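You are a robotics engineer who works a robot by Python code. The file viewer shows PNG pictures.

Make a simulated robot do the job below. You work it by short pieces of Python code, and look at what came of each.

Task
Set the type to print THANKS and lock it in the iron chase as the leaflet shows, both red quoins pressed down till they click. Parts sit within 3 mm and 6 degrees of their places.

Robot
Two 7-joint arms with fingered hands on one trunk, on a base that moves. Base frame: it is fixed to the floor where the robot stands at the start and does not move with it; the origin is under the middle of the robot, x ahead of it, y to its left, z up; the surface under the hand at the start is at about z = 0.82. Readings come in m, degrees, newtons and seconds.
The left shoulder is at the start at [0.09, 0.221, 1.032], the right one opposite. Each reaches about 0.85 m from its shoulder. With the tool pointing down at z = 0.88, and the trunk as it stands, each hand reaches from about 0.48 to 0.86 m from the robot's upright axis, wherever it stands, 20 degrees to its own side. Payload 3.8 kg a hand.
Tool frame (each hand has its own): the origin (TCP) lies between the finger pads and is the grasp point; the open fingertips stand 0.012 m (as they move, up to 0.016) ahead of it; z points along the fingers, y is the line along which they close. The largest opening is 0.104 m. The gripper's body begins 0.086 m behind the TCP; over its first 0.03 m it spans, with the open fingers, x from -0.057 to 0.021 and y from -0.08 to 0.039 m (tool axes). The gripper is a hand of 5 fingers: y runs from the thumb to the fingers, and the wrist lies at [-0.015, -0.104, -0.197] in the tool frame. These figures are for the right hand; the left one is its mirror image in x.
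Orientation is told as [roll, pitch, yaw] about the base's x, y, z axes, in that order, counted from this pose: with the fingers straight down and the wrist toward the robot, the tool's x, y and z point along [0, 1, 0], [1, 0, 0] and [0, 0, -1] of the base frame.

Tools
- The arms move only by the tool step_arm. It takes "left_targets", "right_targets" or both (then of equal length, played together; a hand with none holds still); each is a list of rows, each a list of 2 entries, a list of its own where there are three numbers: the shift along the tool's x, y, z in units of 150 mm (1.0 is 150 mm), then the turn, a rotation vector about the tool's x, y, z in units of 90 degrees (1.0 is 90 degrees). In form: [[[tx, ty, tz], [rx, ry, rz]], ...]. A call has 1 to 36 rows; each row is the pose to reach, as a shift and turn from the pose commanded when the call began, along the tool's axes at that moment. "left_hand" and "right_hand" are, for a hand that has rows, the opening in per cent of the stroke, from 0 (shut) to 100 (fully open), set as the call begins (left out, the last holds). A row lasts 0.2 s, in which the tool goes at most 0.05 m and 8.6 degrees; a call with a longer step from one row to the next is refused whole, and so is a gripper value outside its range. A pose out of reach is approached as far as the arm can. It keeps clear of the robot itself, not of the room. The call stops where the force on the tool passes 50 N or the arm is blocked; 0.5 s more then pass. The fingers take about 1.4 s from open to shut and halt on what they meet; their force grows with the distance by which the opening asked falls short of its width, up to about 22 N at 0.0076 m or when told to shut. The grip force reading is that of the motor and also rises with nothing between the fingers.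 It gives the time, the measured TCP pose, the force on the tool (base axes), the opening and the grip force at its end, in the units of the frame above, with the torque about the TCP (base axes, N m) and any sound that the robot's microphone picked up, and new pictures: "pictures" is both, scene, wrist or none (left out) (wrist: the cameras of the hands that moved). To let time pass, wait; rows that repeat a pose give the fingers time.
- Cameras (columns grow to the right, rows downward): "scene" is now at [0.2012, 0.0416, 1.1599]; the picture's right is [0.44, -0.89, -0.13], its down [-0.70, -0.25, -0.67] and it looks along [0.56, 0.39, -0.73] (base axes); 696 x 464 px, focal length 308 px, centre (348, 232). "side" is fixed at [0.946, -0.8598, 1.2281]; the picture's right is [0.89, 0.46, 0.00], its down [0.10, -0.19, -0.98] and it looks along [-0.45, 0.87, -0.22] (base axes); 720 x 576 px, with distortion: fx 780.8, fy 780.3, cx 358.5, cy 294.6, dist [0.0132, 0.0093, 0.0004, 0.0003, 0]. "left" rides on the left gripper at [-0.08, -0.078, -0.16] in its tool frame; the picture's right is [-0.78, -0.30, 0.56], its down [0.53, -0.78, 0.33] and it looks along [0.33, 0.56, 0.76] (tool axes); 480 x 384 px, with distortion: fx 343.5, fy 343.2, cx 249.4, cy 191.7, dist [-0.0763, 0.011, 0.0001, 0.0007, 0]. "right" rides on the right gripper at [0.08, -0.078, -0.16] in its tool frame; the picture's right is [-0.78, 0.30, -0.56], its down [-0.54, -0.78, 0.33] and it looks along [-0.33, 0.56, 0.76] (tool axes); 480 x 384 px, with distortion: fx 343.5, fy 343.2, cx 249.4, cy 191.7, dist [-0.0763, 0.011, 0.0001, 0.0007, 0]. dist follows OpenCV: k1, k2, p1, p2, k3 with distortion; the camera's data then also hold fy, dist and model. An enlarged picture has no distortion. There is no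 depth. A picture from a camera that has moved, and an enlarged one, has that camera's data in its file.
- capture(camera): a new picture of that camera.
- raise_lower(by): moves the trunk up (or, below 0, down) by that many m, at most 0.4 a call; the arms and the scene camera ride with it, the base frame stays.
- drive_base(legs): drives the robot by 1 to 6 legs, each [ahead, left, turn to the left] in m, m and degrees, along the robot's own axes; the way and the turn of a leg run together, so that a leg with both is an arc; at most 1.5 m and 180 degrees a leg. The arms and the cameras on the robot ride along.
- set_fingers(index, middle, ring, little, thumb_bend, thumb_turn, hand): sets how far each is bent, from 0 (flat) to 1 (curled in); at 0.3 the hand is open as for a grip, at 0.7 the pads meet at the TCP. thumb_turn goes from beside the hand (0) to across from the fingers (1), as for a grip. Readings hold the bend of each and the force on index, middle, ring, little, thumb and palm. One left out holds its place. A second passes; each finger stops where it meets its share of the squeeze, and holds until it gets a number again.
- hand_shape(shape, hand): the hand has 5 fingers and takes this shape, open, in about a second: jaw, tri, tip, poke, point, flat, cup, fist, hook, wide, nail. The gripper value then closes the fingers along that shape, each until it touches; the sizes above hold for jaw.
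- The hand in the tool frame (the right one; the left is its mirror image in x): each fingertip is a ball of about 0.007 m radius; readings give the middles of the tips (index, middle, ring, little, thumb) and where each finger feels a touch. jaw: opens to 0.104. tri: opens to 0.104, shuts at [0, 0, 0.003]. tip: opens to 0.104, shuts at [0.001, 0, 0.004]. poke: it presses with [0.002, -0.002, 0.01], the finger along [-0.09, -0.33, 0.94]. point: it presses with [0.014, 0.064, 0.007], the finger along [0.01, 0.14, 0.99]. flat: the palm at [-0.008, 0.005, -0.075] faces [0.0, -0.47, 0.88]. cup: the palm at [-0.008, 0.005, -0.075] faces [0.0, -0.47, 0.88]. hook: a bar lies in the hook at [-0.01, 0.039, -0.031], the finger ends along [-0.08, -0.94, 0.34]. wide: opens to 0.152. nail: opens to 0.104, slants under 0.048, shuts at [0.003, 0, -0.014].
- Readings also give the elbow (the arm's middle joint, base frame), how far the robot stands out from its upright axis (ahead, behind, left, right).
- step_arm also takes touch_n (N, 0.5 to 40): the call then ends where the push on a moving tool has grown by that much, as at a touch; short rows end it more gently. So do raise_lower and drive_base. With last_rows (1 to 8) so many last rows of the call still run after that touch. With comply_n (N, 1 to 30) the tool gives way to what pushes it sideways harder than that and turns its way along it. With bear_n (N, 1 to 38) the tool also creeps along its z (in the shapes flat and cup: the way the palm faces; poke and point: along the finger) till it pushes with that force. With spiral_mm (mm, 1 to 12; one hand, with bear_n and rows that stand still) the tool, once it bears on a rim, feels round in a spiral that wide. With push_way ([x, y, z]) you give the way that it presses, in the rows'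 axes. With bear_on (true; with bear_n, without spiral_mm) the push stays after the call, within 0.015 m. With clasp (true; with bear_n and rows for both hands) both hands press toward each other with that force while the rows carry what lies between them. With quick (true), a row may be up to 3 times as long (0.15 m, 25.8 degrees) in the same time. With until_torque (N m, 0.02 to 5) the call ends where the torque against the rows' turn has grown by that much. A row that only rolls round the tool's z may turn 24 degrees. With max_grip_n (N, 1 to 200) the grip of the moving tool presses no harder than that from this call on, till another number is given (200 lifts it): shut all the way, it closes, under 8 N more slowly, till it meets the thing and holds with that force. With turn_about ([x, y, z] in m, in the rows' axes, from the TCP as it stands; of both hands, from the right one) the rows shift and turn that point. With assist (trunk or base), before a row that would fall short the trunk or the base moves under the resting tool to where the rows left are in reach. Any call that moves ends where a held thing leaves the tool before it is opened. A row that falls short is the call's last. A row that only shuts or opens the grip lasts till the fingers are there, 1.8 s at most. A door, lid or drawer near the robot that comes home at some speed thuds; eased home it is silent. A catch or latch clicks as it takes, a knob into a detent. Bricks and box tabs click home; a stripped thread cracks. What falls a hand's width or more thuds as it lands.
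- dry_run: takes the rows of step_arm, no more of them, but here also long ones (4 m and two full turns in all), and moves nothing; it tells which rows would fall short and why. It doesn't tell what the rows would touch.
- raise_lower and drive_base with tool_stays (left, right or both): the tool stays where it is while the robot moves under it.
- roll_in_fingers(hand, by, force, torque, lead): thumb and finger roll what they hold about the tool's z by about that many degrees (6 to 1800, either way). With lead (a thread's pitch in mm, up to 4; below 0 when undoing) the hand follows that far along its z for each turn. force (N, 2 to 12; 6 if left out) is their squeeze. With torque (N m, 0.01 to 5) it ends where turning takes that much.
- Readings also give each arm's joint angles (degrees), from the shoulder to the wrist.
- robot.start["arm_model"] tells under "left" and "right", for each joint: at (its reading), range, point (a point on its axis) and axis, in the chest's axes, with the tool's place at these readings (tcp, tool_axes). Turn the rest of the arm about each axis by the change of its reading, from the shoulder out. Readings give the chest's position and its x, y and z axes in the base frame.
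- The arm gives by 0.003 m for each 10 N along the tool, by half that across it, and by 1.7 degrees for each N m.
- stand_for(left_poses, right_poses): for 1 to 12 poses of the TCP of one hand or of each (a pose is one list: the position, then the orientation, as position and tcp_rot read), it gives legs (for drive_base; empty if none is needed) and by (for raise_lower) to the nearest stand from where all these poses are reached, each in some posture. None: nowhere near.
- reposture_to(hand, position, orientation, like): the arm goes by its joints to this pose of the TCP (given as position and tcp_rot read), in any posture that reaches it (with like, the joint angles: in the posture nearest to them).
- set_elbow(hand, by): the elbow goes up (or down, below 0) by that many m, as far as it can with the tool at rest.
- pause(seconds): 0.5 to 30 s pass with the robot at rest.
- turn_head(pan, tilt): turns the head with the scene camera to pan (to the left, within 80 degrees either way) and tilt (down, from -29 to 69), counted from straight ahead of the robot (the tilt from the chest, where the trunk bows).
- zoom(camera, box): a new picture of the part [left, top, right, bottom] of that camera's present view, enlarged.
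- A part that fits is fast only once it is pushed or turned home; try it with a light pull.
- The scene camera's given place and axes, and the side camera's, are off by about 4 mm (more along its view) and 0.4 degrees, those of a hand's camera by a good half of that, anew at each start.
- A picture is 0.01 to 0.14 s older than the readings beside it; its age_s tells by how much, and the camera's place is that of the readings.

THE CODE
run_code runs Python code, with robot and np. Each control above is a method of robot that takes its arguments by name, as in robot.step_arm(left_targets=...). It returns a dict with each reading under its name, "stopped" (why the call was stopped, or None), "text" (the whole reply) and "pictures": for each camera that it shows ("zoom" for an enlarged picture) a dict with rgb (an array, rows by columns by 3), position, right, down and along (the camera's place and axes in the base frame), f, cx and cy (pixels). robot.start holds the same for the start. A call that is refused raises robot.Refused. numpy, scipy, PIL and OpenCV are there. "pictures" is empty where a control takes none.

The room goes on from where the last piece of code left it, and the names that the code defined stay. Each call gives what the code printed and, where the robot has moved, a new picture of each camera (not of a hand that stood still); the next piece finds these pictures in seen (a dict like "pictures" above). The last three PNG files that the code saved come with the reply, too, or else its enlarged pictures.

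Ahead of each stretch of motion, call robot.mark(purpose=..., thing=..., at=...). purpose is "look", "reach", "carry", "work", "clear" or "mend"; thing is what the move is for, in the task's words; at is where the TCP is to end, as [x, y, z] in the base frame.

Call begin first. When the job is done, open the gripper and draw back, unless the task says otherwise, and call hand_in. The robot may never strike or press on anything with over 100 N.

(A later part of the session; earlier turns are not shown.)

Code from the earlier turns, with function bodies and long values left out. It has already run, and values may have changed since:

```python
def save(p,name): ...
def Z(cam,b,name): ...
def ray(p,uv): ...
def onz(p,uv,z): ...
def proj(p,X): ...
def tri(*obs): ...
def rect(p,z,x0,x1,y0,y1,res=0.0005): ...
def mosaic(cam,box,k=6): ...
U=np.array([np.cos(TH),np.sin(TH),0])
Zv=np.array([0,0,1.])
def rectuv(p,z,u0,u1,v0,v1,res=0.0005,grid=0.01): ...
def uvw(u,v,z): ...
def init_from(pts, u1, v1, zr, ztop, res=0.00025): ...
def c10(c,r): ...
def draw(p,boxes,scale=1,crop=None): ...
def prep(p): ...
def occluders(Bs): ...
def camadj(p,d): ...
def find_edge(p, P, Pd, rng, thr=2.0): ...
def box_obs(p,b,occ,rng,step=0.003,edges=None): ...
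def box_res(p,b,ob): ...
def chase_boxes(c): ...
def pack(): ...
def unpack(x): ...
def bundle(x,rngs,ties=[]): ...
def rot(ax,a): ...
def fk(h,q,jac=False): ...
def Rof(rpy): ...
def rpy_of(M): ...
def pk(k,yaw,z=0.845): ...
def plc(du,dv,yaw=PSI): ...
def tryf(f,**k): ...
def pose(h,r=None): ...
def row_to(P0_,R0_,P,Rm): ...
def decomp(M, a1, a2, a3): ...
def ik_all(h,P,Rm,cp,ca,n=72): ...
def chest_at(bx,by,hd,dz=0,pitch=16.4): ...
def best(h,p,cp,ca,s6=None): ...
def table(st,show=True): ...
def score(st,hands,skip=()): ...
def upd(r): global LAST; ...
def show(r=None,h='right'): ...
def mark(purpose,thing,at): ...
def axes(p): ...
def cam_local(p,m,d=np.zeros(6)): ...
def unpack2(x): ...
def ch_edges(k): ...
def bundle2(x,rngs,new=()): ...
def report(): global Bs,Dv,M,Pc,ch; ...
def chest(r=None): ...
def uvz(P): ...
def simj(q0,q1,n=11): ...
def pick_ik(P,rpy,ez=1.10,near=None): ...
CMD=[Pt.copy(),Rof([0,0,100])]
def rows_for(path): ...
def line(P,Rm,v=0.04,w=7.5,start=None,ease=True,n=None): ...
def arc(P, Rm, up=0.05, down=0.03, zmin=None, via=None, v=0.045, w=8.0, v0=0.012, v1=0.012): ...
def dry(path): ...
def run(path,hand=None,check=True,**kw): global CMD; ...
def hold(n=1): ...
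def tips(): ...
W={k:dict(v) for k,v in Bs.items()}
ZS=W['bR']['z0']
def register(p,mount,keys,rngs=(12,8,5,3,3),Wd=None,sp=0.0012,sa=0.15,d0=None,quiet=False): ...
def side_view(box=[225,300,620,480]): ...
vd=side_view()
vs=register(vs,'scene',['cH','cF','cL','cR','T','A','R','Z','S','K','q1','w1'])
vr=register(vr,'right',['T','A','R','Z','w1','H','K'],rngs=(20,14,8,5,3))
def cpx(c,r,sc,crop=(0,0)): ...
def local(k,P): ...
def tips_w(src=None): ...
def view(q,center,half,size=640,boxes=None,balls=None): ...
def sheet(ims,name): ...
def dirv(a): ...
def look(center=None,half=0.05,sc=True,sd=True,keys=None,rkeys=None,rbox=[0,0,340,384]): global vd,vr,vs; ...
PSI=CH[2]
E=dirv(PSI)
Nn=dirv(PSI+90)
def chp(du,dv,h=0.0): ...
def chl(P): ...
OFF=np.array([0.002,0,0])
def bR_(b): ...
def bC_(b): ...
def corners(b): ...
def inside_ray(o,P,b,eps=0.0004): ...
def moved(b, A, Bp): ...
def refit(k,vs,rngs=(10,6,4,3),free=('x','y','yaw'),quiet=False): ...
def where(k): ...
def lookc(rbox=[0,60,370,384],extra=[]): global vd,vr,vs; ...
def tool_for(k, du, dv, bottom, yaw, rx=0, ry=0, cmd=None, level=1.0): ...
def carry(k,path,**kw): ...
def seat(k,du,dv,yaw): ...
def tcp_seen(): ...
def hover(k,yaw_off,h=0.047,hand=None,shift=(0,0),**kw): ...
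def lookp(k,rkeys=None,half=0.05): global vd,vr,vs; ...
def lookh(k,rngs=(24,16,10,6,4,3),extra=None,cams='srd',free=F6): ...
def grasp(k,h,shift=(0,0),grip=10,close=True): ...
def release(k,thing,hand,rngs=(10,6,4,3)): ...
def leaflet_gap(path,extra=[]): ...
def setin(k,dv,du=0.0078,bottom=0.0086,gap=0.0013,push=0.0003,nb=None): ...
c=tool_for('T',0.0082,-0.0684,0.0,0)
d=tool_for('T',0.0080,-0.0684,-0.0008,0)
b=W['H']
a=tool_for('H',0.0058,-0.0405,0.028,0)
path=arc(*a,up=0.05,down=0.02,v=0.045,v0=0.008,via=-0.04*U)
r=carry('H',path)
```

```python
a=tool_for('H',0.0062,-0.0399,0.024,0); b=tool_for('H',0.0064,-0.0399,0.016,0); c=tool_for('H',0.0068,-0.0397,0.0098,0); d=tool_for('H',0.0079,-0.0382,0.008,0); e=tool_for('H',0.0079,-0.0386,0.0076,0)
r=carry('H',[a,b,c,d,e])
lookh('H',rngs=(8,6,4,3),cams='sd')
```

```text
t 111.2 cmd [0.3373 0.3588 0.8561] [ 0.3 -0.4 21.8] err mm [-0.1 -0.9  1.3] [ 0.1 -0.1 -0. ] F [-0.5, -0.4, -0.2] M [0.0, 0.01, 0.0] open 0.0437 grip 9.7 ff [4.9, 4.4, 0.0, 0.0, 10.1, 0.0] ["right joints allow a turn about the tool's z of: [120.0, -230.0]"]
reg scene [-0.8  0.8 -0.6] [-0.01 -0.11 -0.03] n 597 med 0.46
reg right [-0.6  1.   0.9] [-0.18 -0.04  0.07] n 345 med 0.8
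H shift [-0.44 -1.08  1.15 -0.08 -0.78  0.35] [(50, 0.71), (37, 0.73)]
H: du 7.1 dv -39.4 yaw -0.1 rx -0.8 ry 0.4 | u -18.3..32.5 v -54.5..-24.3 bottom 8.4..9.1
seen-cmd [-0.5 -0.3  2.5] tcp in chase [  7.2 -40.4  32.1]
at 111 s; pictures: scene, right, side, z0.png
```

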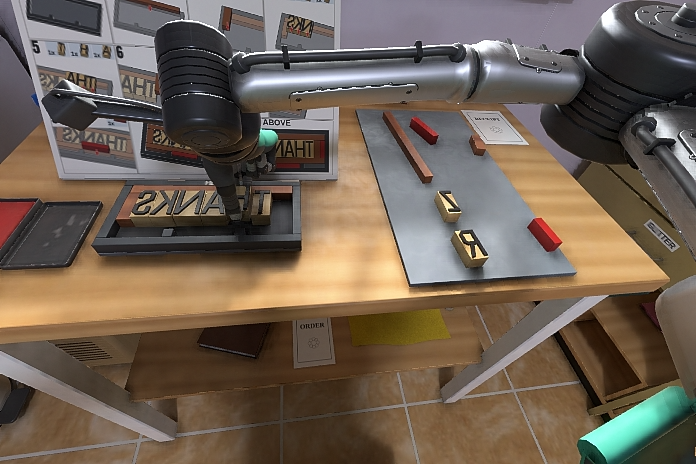

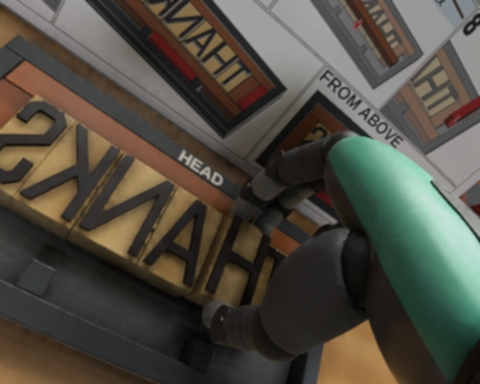

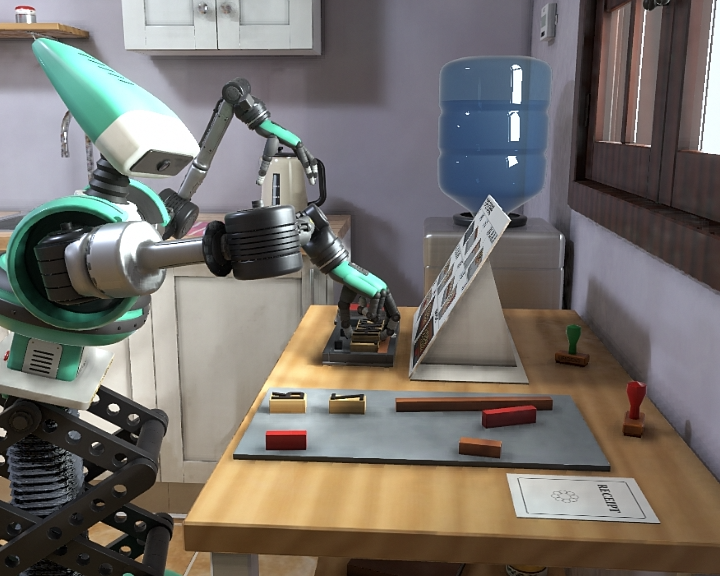

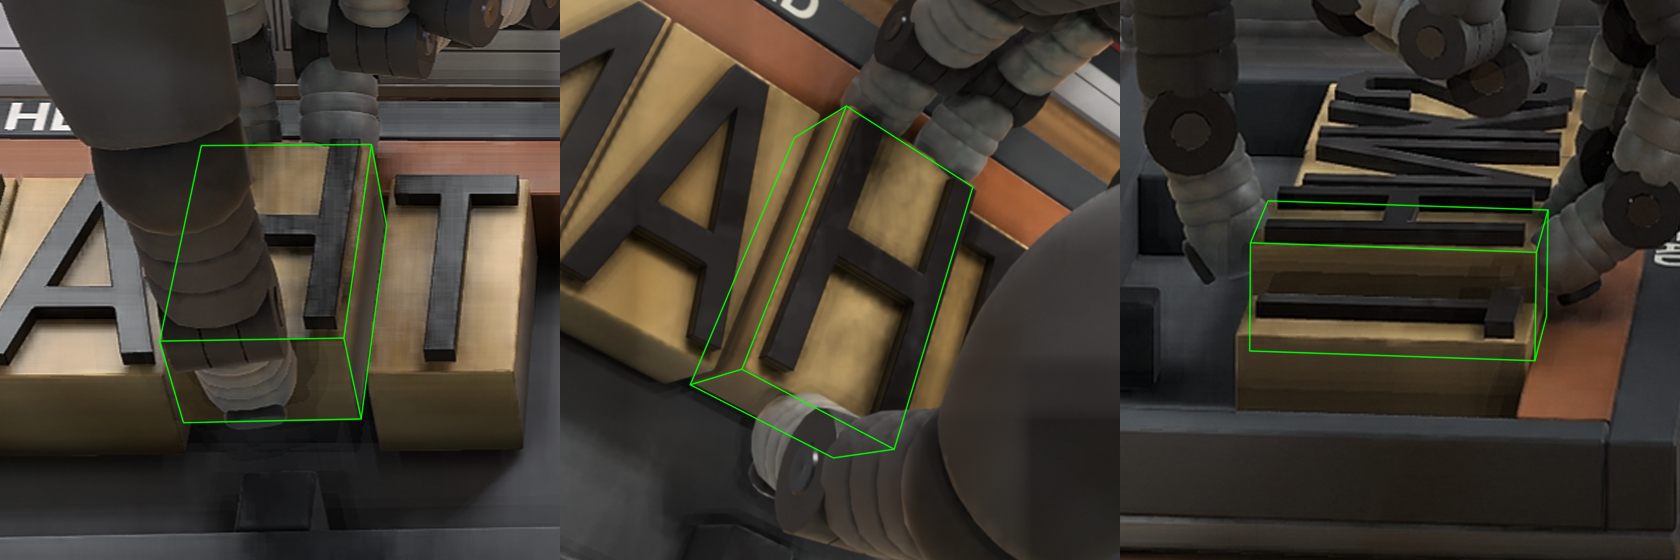

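```python
r=carry('H',line(CMD[0]+0.0007*Nn+0.0006*E-0.001*Zv,CMD[1],n=1,ease=False))
release('H','type H',55)
b=W['w2']; mark('reach','short wooden block for the right side',[b['x'],b['y'],ZS+0.018])
P=np.array([b['x'],b['y'],ZS+0.046])-OFF
path=arc(P,Rof([0,0,b['yaw']]),up=0.04,down=0.015,v1=0.02,via=-0.05*U); print('gap',leaflet_gap(path)); assert leaflet_gap(path)>0.012
r=run(path,hand=62)
lookp('w2'); print(local('w2',tips_w(tcp_seen()))*1000)
```

```text
t 111.7 cmd [0.3376 0.3597 0.8551] [ 0.3 -0.4 21.8] err mm [-0.4  0.4  0.8] [ 0.1 -0.1 -0. ] F [-2.4, -0.7, 0.2] M [-0.01, 0.03, 0.0] open 0.0439 grip 10.4 ff [4.9, 4.1, 0.0, 0.0, 10.9, 0.1] ["right joints allow a turn about the tool's z of: [120.0, -230.0]"]
t 113.2 cmd [0.3376 0.3597 0.8551] [ 0.3 -0.4 21.8] err mm [1.8 0.2 1.1] [ 0.1 -0.1 -0. ] F [0.0, -0.2, 0.1] M [0.01, 0.01, -0.02] open 0.0578 grip 0.2 ff [0.1, 0.1, 0.0, 0.1, 0.0, 0.1] ["right joints allow a turn about the tool's z of: [120.0, -230.0]"]
reg scene [-0.8  0.8 -0.5] [-0.01 -0.11 -0.03] n 595 med 0.46
reg right [-0.7  1.2  0.4] [-0.22  0.03  0.09] n 351 med 0.83
H shift [-0.09  0.14 -0.21] [(44, 0.5), (24, 0.94), (19, 0.4)]
H: du 7.7 dv -38.6 yaw -0.3 rx 0.0 ry 0.0 | u -17.8..33.1 v -53.6..-23.5 bottom 0.0..0.0
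gap 0.034160721984481765
t 116.3 cmd [0.6653 0.0149 0.8727] [ 0.   0.  12.4] err mm [-0.1 -1.9  2.1] [ 0.  -0.1  0.1] F [-0.1, -0.3, -0.1] M [0.01, 0.0, 0.01] open 0.0638 grip 0.1 ff [0.0, 0.0, 0.1, 0.0, 0.0, 0.0] ["right joints allow a turn about the tool's z of: [110.0, -80.0]"]
reg scene [ 0.1  0.9 -0.2] [-0.03  0.   -0.04] n 836 med 0.43
reg right [0.7 1.4 0.4] [-0.06  0.    0.1 ] n 160 med 0.46
w2 shift [ 0.05 -0.01  0.09] [(72, 0.31), (71, 0.33), (72, 0.28)]
seen-cmd [ 0.7 -0.5  2.6] [-0.04 -0.1   0.19] tcp in part [-1.4 -0.2 48.6]
[[ 37.7805   8.8591  45.5326]
 [ 37.3159  -9.8432  44.2524]
 [-41.7046   0.0173  46.0246]]
at 116 s; pictures: scene, right, side, z1.png, z0.png
```

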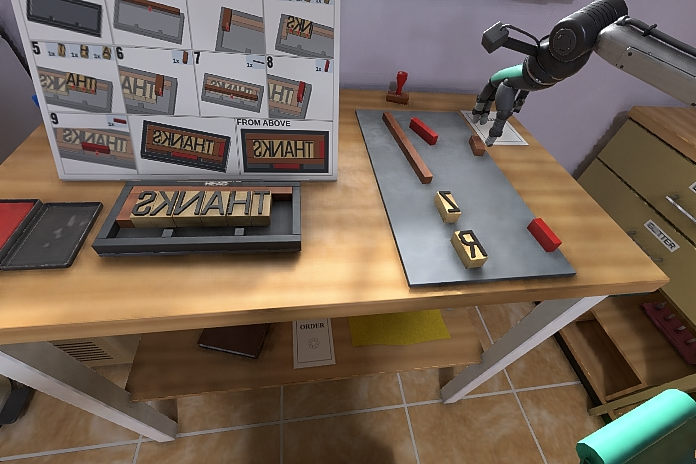

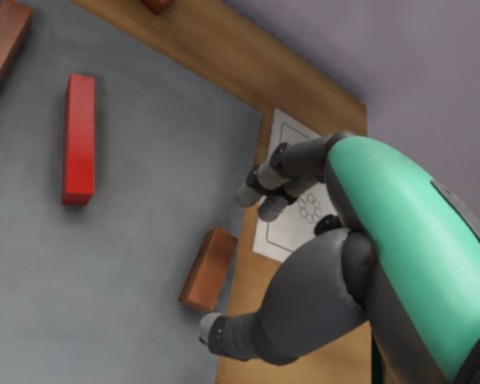

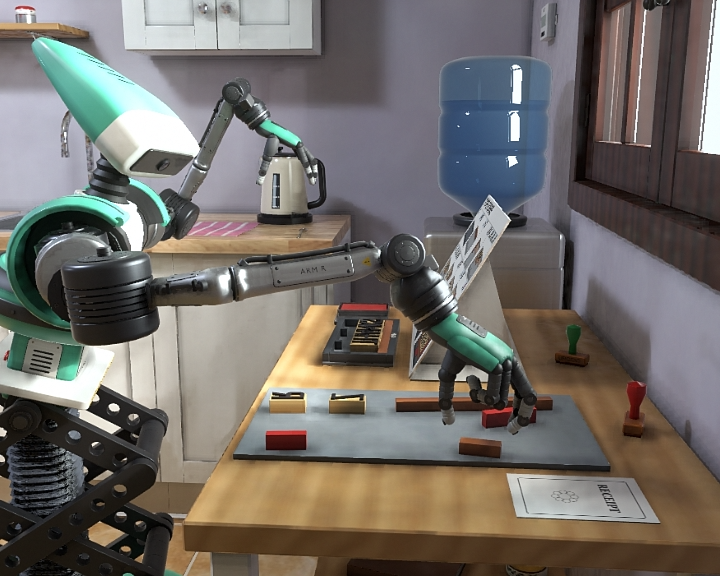

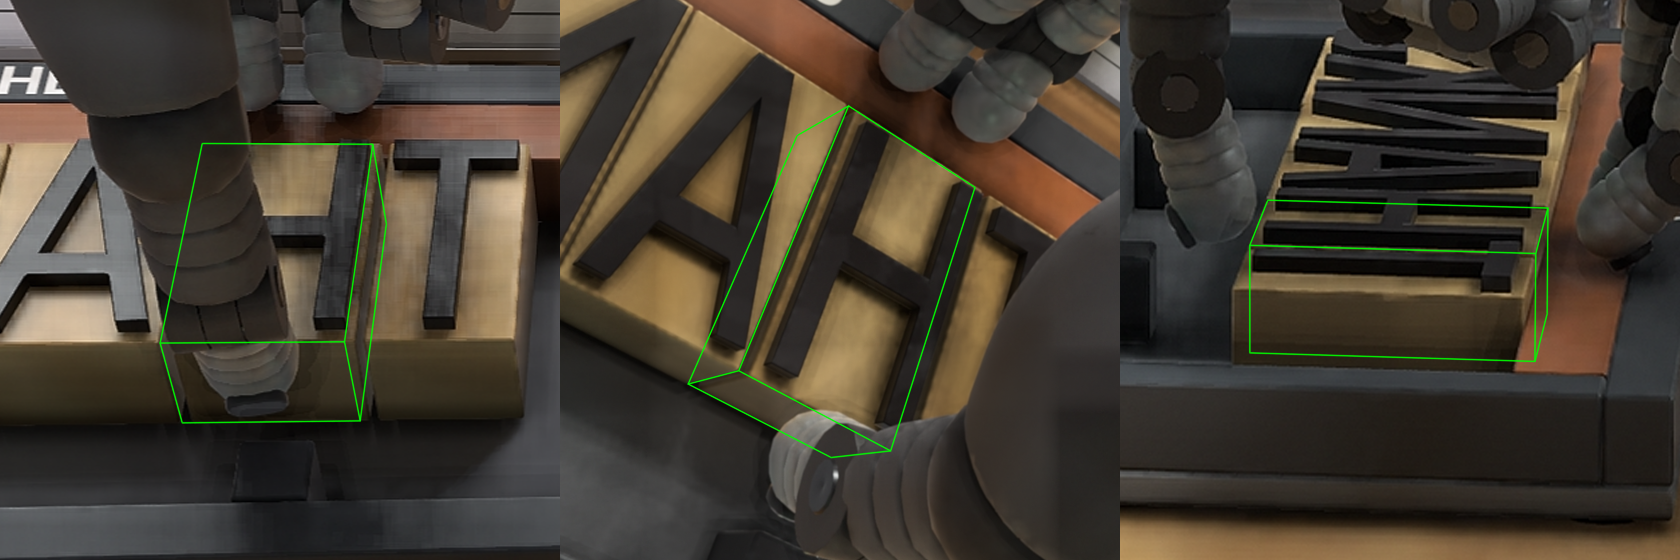

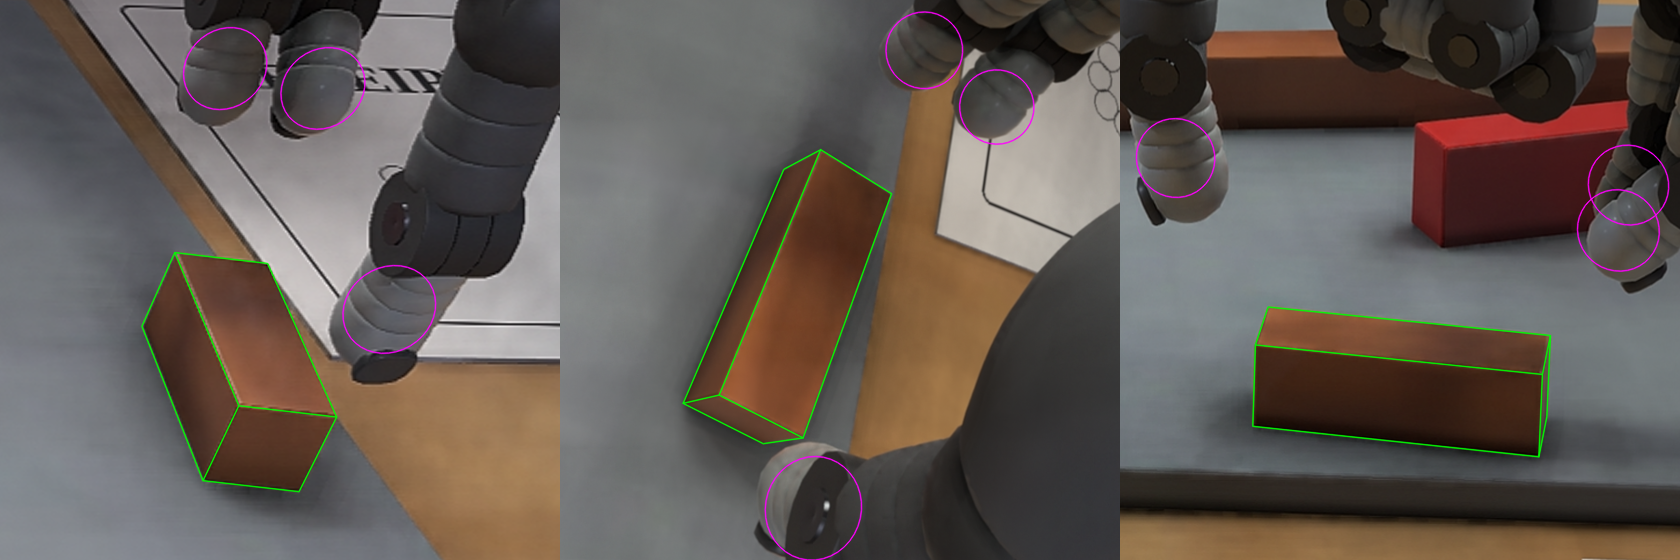

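```python
e=tcp_seen()[0]-CMD[0]
r=grasp('w2',0.0166+e[2],shift=(0.0008,-0.0004))
if min(r['right_finger forces'][4],sum(r['right_finger forces'][:2]))<5: r=run(hold(1))
assert 0.042<r['right_opening']<0.054
a=tool_for('w2',0.0058,-0.0955,0.026,0)
mark('carry','short wooden block for the right side',tool_for('w2',0.0078,-0.088,0.012,0)[0])
path=arc(*a,up=0.05,down=0.02,v=0.045,v0=0.008,via=-0.05*U); print('gap',leaflet_gap(path)); assert leaflet_gap(path)>0.012
r=carry('w2',path)
lookh('w2')
for k in('T','H'): refit(k,[vs,vr],rngs=(6,4,3)); where(k)
```

```text
t 117.4 cmd [0.6675 0.0152 0.8433] [ 0.   0.  12.4] err mm [-0.5 -0.2 -0.2] [ 0.  -0.1 -0. ] F [0.0, 0.2, -0.5] M [-0.02, -0.01, -0.01] open 0.0638 grip 0.1 ff [0.1, 0.1, 0.0, 0.0, 0.1, 0.0] ["right joints allow a turn about the tool's z of: [110.0, -80.0]"]
t 119.1 cmd [0.6675 0.0152 0.8433] [ 0.   0.  12.4] err mm [-0.4 -0.1  0.1] [ 0.  -0.2  0.1] F [0.1, 0.4, -0.1] M [0.0, -0.02, 0.02] open 0.0443 grip 10.2 ff [5.2, 4.6, 0.1, 0.0, 9.7, 0.0] ["right joints allow a turn about the tool's z of: [110.0, -80.0]"]
[[ 0.0091  0.0292  0.0036]
 [-0.0081  0.0292  0.0045]
 [ 0.0006 -0.0319  0.0028]]
gap 0.036349610089819726
t 122.6 cmd [0.3559 0.3074 0.8691] [ 0.   0.  21.6] err mm [-1.3 -0.   1.6] [-0.1 -0.1 -0.1] F [0.4, 0.7, 0.2] M [-0.02, 0.0, -0.01] open 0.0443 grip 9.7 ff [5.1, 5.1, 0.1, 0.0, 10.2, 0.1] ["right joints allow a turn about the tool's z of: [100.0, -230.0]"]
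reg scene [ 0.2  1.2 -0.7] [-0.02 -0.09 -0.03] n 629 med 0.5
reg right [0.9 2.5 2.1] [-0.01 -0.16  0.06] n 274 med 0.89
w2 shift [ 1.48  2.53  1.37  0.39 -1.22  0.77] [(47, 0.8), (69, 0.97), (69, 0.48)]
w2: du 8.1 dv -93.7 yaw 0.4 rx -1.2 ry 0.8 | u -17.4..33.6 v -102.9..-84.5 bottom 26.8..27.9
seen-cmd [0.  2.6 4.1] tcp in chase [  7.1 -92.6  46.7]
T shift [ 0.16 -0.16  0.03] [(57, 0.66), (46, 0.69)]
T: du 7.6 dv -69.2 yaw -0.2 rx 0.0 ry 0.0 | u -17.7..33.0 v -81.8..-56.6 bottom 0.0..0.0
H shift [-0.02  0.15 -0.05] [(45, 0.54), (47, 1.31)]
H: du 7.7 dv -38.4 yaw -0.3 rx 0.0 ry 0.0 | u -17.7..33.1 v -53.5..-23.3 bottom 0.0..0.0
at 123 s; pictures: scene, right, side, z0.png
```

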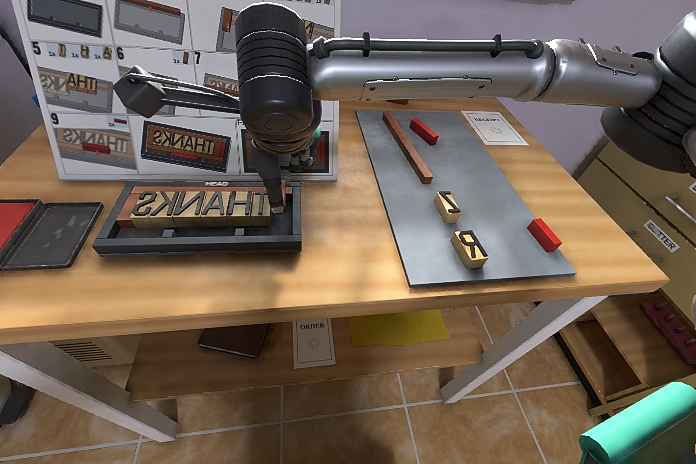

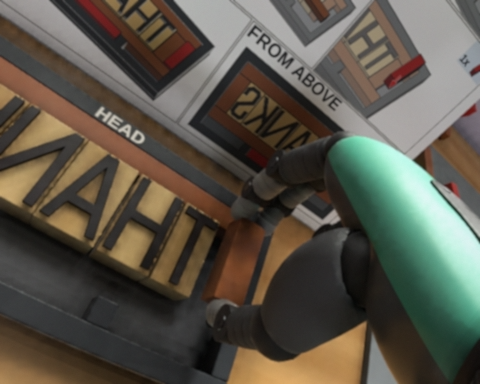

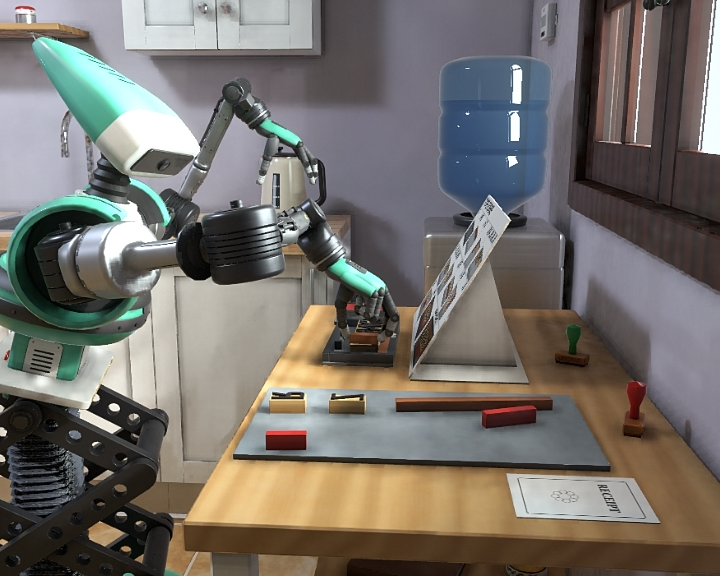

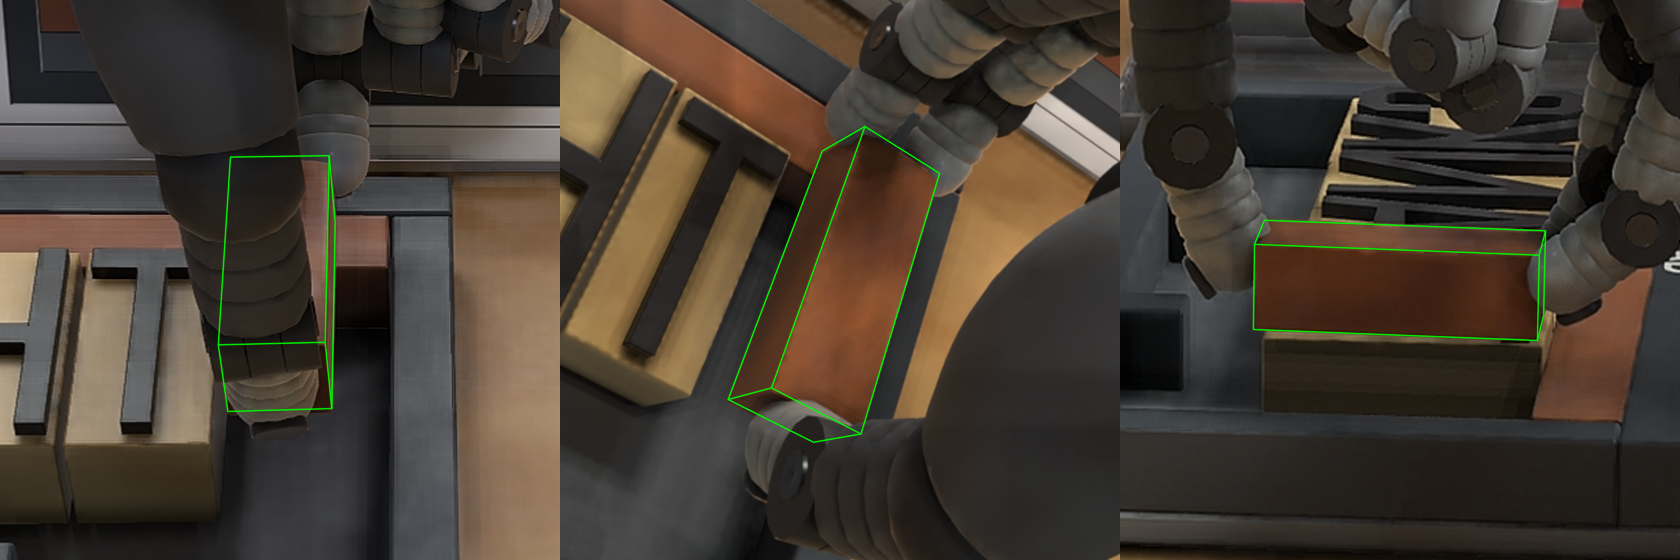

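```python
a0=tool_for('w2',0.0066,-0.0933,0.021,0); a=tool_for('w2',0.0068,-0.0925,0.0138,0); m=tool_for('w2',0.0074,-0.0898,0.0128,0); b=tool_for('w2',0.0077,-0.0868,0.0126,0); c=tool_for('w2',0.0077,-0.0877,0.0123,0)
r=carry('w2',[a0,a,m,b,b,c])
seat('T',0.0076,-0.0663,0)
lookh('w2',rngs=(8,6,4,3),cams='srd')
for k in('T','H'): refit(k,[vs,vr],rngs=(8,6,4,3)); where(k)
```

```text
t 123.8 cmd [0.3533 0.3127 0.854 ] [ 1.2 -0.8 21.2] err mm [0.2 1.3 0.5] [-0.2 -0.2 -0.4] F [0.7, 0.1, 1.8] M [-0.01, -0.04, -0.02] open 0.0441 grip 10.1 ff [5.0, 6.1, 0.0, 0.1, 10.3, 0.0] ["right joints allow a turn about the tool's z of: [120.0, -240.0]"]
reg scene [-0.8  0.7 -0.5] [-0.01 -0.11 -0.03] n 577 med 0.52
reg right [0.8 0.6 1.9] [ 0.1  -0.    0.06] n 271 med 0.95
w2 shift [-0.16 -0.53 -0.22 -0.5   0.63  0.07] [(50, 0.8), (51, 1.19), (62, 0.58)]
w2: du 7.4 dv -88.1 yaw -0.5 rx 0.6 ry 0.1 | u -18.1..32.8 v -97.3..-79.0 bottom 11.9..12.2
seen-cmd [1.1 2.3 2.4] tcp in chase [  7.5 -87.3  29.9]
T shift [-1.47 -0.62  0.37] [(32, 0.49), (42, 1.27)]
T: du 6.0 dv -66.3 yaw 0.4 rx 0.0 ry 0.0 | u -19.4..31.4 v -79.0..-53.7 bottom 0.0..0.0
H shift [-0.2   0.4   1.59] [(45, 0.8), (39, 1.49)]
H: du 7.7 dv -38.0 yaw 1.2 rx 0.0 ry 0.0 | u -18.0..33.3 v -53.5..-22.5 bottom 0.0..0.0
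at 124 s; pictures: scene, right, side, z0.png
```

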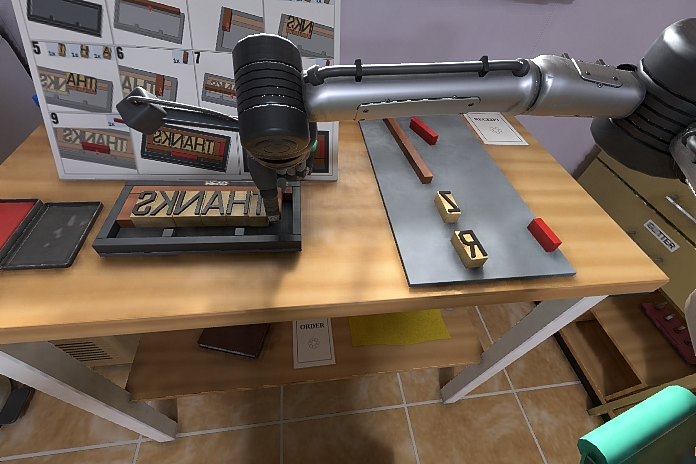

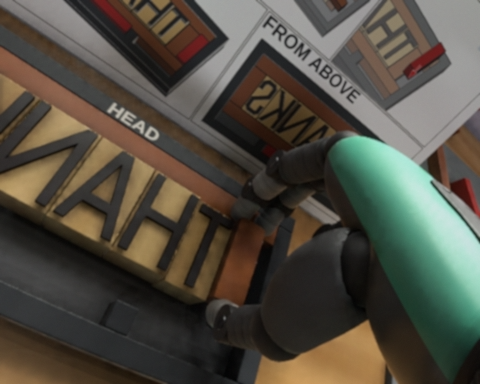

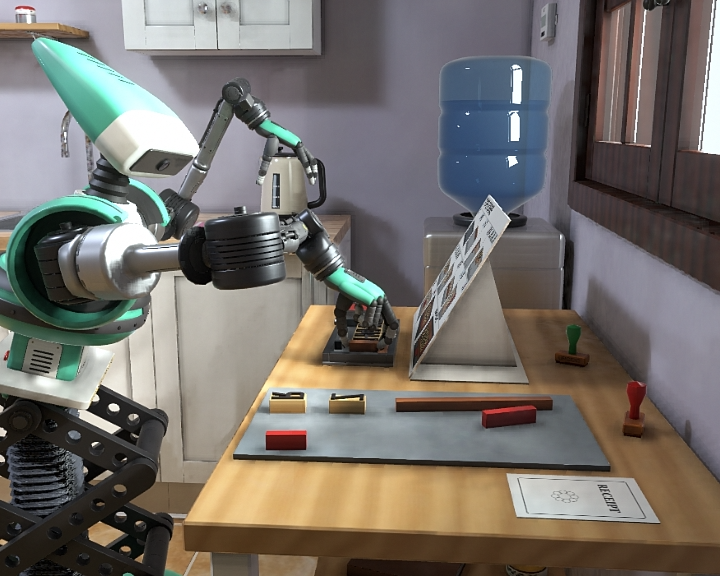

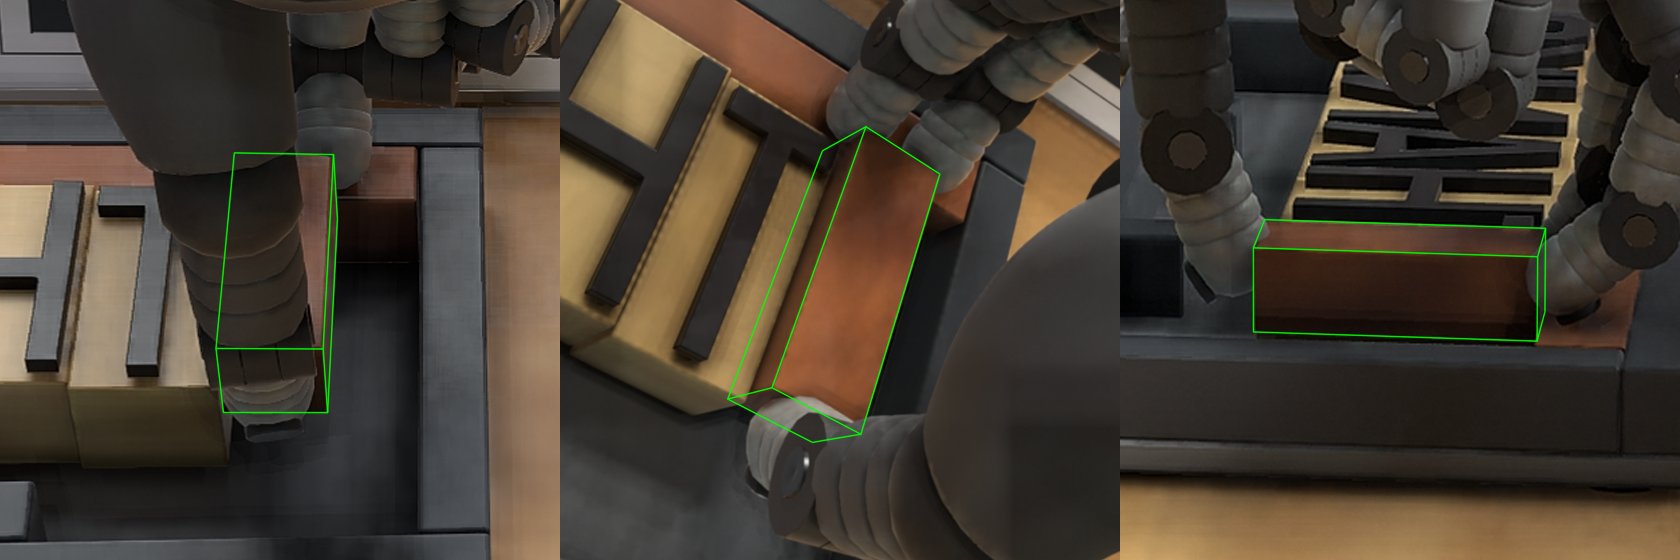

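```python
release('w2','short wooden block for the right side',56)
for k in('T','H','A','N','K','S','w1'): refit(k,[vs,vr],rngs=(5,4,3),quiet=True); where(k)
print(chl(tips_w(tcp_seen()))*1000)
```

```text
t 125.3 cmd [0.3533 0.3127 0.854 ] [ 1.2 -0.8 21.2] err mm [-0.6  0.4  1.5] [-0.1 -0.3 -0.4] F [-0.1, -0.9, 1.6] M [0.01, -0.09, -0.01] open 0.0592 grip 0.0 ff [0.0, 2.0, 0.0, 0.1, 0.0, 0.1] ["right joints allow a turn about the tool's z of: [120.0, -240.0]"]
reg scene [-0.8  0.6 -0.5] [ 0.01 -0.1  -0.02] n 603 med 0.52
reg right [0.5 1.2 0.9] [ 0.11 -0.    0.02] n 272 med 0.84
w2 shift [-1.42 -0.61 -0.99] [(35, 0.54), (24, 2.08), (19, 0.58)]
w2: du 5.8 dv -88.2 yaw -1.5 rx 0.0 ry 0.0 | u -19.7..31.3 v -97.7..-78.7 bottom 0.0..0.0
T: du 5.9 dv -66.6 yaw -0.3 rx 0.0 ry 0.0 | u -19.5..31.3 v -79.2..-53.9 bottom 0.0..0.0
H: du 7.6 dv -37.9 yaw 1.2 rx 0.0 ry 0.0 | u -18.0..33.3 v -53.4..-22.4 bottom 0.0..0.0
A: du 7.6 dv -7.3 yaw 0.1 rx 0.0 ry 0.0 | u -17.7..33.0 v -23.4..8.7 bottom 0.0..0.0
N: du 7.7 dv 25.7 yaw 0.0 rx 0.0 ry 0.0 | u -17.6..33.0 v 8.7..42.7 bottom 0.0..0.0
K: du 7.3 dv 57.2 yaw -1.2 rx 0.0 ry 0.0 | u -18.3..32.9 v 42.8..71.7 bottom 0.0..0.0
S: du 7.5 dv 83.3 yaw 0.6 rx 0.0 ry 0.0 | u -18.0..32.9 v 71.7..95.0 bottom 0.0..0.0
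w1: du 7.1 dv 103.6 yaw 0.1 rx 0.0 ry 0.0 | u -18.2..32.3 v 94.7..112.5 bottom 0.0..0.0
[[ 42.1157 -78.4785  26.8616]
 [ 43.8551 -96.6922  25.9483]
 [-30.8201 -86.881   26.1578]]
at 125 s; pictures: scene, right, side, z1.png
```

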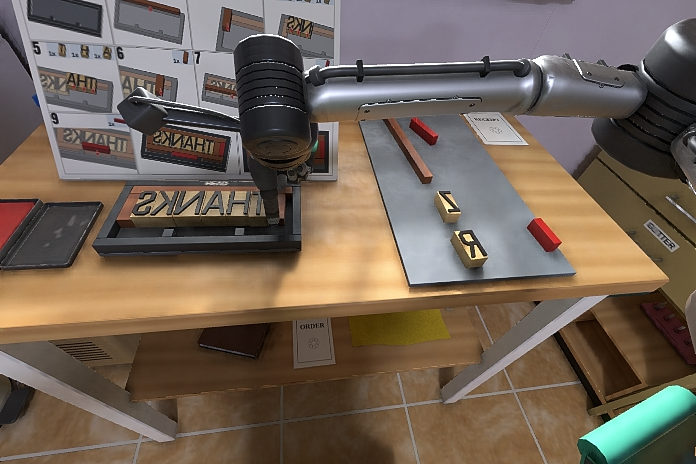

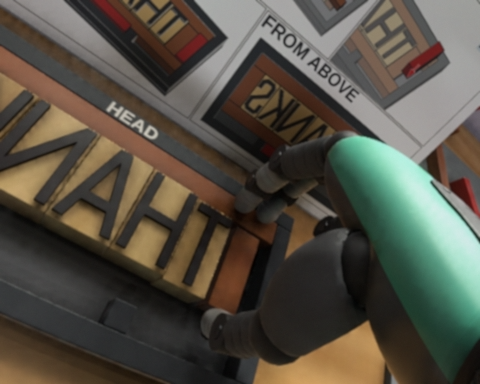

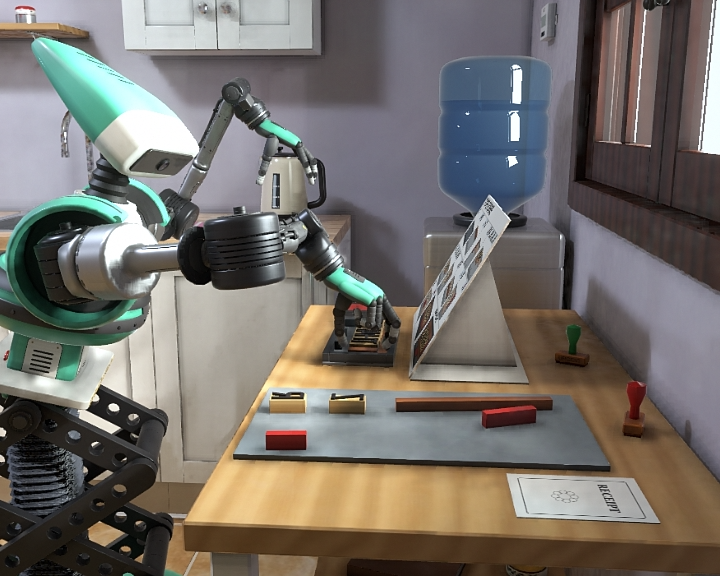

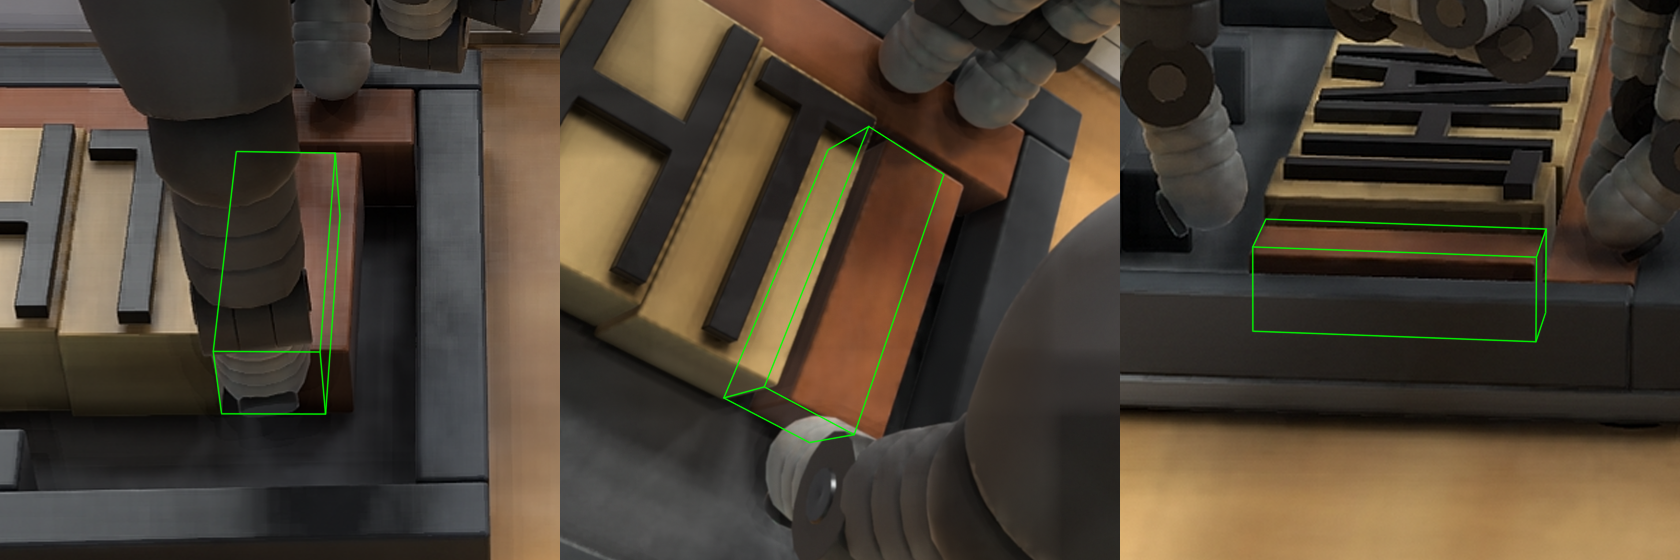

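```python
seat('w2',0.0058,-0.093,-1); refit('w2',[vs,vr,vd],rngs=(8,6,4,3),free=('x','y','yaw','W','h')); where('w2'); print(W['w2']['W'],W['w2']['h'])
W['w2'].update(W=0.0177,h=0.0156)
EC=np.array([0.0,0.0016,0.0013])   # seen minus commanded, mean over the chase
def thumb_at(du,dv,h,Rm,th=None):
    th=tips()[2+2] if th is None else th
    return chp(du,dv,h)-Rm@np.array(th)-EC, Rm
Rp_=Rof([0,-12,PSI]); th=np.array([0,-0.0372,0.0032])
mark('mend','type T',thumb_at(-0.0228,-0.0665,0.0135,Rp_,th)[0])
path=[thumb_at(-0.031,-0.079,0.023,Rof([0,-7,PSI]),th),thumb_at(-0.030,-0.0675,0.015,Rp_,th),thumb_at(-0.028,-0.0665,0.0135,Rp_,th),thumb_at(-0.025,-0.0665,0.0135,Rp_,th),thumb_at(-0.0228,-0.0665,0.0135,Rp_,th)]
print(leaflet_gap(path))
r=run(path)
lookc(extra=['bR','S','K','N','A']); seat('T',0.0074,-0.0665,0); refit('T',[vs,vr,vd],rngs=(8,6,4,3)); where('T'); refit('w2',[vs,vr,vd],rngs=(4,3)); where('w2')
sheet([view(q,bC_(W['T']),0.05,560,boxes=[W['T'],W['w2']]) for q in(vs,vr,vd)],'z1.png')
```

```text
w2 shift [ 0.09  0.12 -0.26 -0.    0.  ] [(51, 0.53), (53, 0.91), (41, 0.29)]
w2: du 5.9 dv -92.9 yaw -1.3 rx 0.0 ry 0.0 | u -19.6..31.4 v -102.2..-83.6 bottom 0.0..0.0
0.017523784561109326 0.015772419593986935
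0.026874338633490123
t 126.8 cmd [0.3517 0.3348 0.8495] [ -0.  -12.   21.7] err mm [-0.9  0.4  1. ] [-0.1  0.2  0. ] F [-1.8, -0.2, -0.4] M [-0.03, 0.04, 0.04] open 0.0597 grip 0.0 ff [0.0, 0.0, 0.0, 0.0, 2.3, 0.0] ["right joints allow a turn about the tool's z of: [80.0, -250.0]"]
reg scene [-0.7  0.7 -0.5] [ 0.   -0.1  -0.03] n 472 med 0.46
reg right [ 0.3  0.3 -0. ] [ 0.13 -0.11  0.1 ] n 193 med 0.72
T shift [ 0.19  0.04 -0.05] [(46, 0.39), (23, 2.33), (36, 0.45)]
T: du 7.6 dv -66.5 yaw -0.1 rx 0.0 ry 0.0 | u -17.7..32.9 v -79.1..-54.0 bottom 0.0..0.0
w2 shift [-0.03  0.25 -0.07] [(69, 0.43), (20, 3.51), (40, 0.26)]
w2: du 6.0 dv -92.7 yaw -1.3 rx 0.0 ry 0.0 | u -19.5..31.5 v -102.1..-83.2 bottom 0.0..0.0
at 127 s; pictures: scene, right, side, z1.png
```

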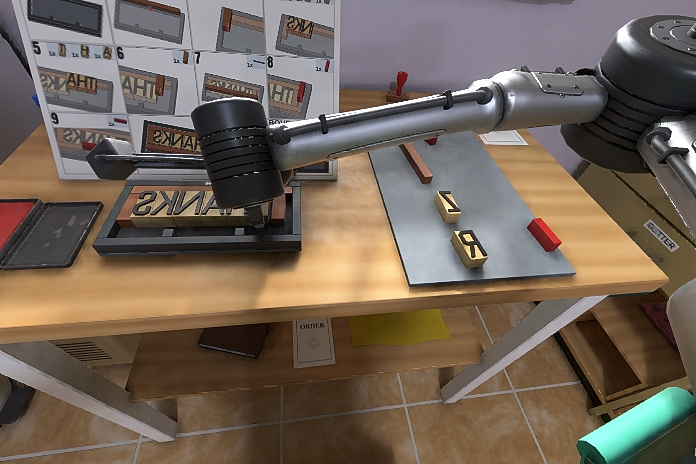

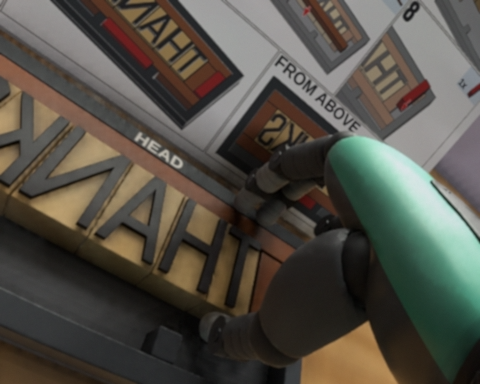

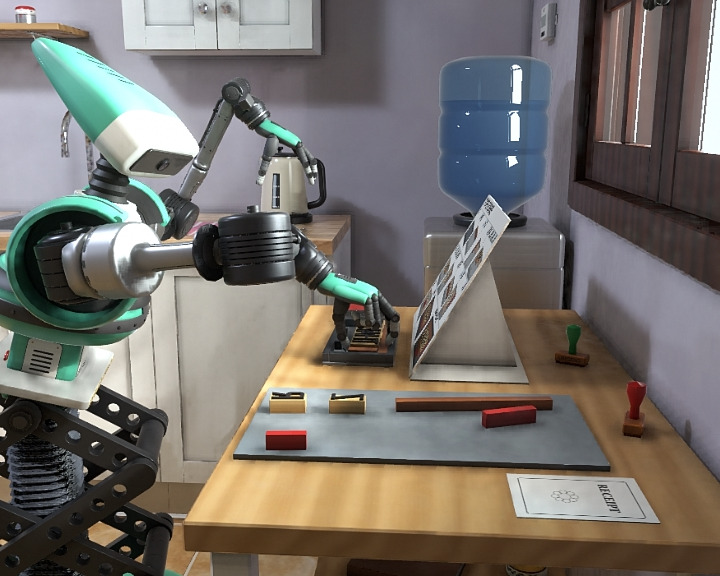

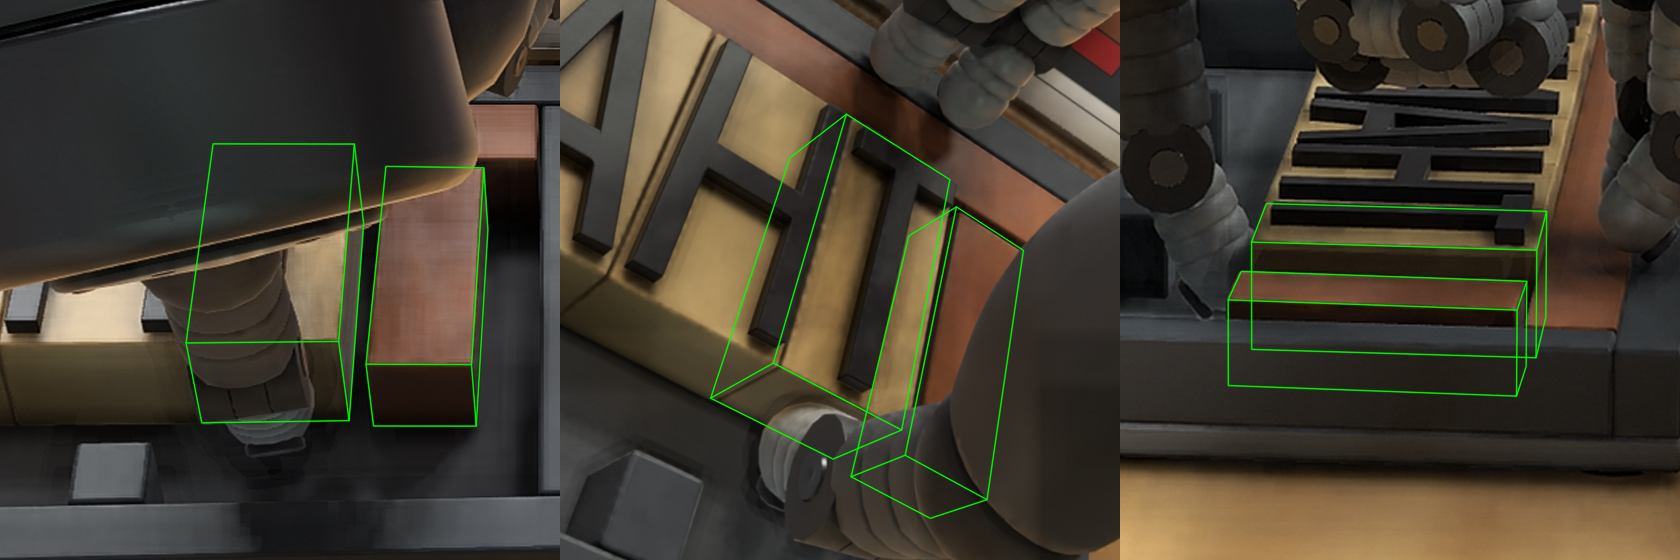

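```python
R6=Rof([0,-5,PSI])
mark('mend','short wooden block for the right side',thumb_at(0.013,-0.087,0.024,R6,th)[0])
path=[thumb_at(-0.028,-0.074,0.024,Rof([0,-10,PSI]),th),thumb_at(-0.020,-0.091,0.034,Rof([0,-7,PSI]),th),thumb_at(0.004,-0.095,0.031,R6,th),thumb_at(0.009,-0.095,0.0245,R6,th)]
print(leaflet_gap(path+[thumb_at(0.013,-0.087,0.024,R6,th)]))
r=run(path)
P=CMD[0].copy(); dd=0.0042*E+0.0078*Nn
r=run([(P,R6)]+[(P+s*dd,R6) for s in(0.25,0.5,0.75,1)],bear_n=2.5); print(r['right_touch'])
lookc(extra=['bR','S','K','N','A']); seat('w2',0.0074,-0.0885,0); refit('w2',[vs,vr,vd],rngs=(14,10,6,4,3)); where('w2'); refit('T',[vs,vr,vd],rngs=(4,3)); where('T')
sheet([view(q,bC_(W['w2']),0.05,560,boxes=[W['T'],W['w2']]) for q in(vs,vr,vd)],'z1.png')
```

```text
-0.005615109225440935
t 128.1 cmd [0.3928 0.3204 0.8561] [ 0.  -5.  21.7] err mm [ 0.6 -0.9  3.1] [-0.3 -0.  -0. ] F [0.6, -0.4, 2.8] M [-0.1, 0.12, 0.03] open 0.0564 grip 0.1 ff [0.0, 0.0, 0.1, 0.0, 2.8, 0.0] ["right joints allow a turn about the tool's z of: [100.0, -230.0]"]
t 129.6 cmd [0.3938 0.3292 0.8561] [ 0.  -5.  21.7] err mm [-0.2 -1.4  3.7] [-0.3 -0.1 -0. ] F [-0.1, -0.1, 1.6] M [-0.04, 0.04, 0.01] open 0.0618 grip 0.1 ff [0.1, 0.0, 0.1, 0.1, 2.0, 0.1] ["right joints allow a turn about the tool's z of: [120.0, -230.0]"]
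[None, None, None, None, [-0.0051, -0.0419, 0.0114]]
reg scene [-0.6  0.8 -0.5] [ 0.01 -0.09 -0.03] n 449 med 0.57
reg right [ 0.3  0.9 -0.1] [-0.05  0.02 -0.  ] n 90 med 0.83
w2 shift [-1.12 -1.14  4.01] [(27, 0.98), (7, 0.51), (24, 1.04)]
w2: du 5.9 dv -89.1 yaw 4.0 rx 0.0 ry 0.0 | u -19.9..31.8 v -99.7..-78.6 bottom 0.0..0.0
T shift [-0.88 -0.91 -1.86] [(6, 1.18), (32, 0.63), (15, 1.61)]
T: du 6.4 dv -67.1 yaw -1.9 rx 0.0 ry 0.0 | u -19.3..32.1 v -80.4..-53.7 bottom 0.0..0.0
at 130 s; pictures: scene, right, side, z1.png
```

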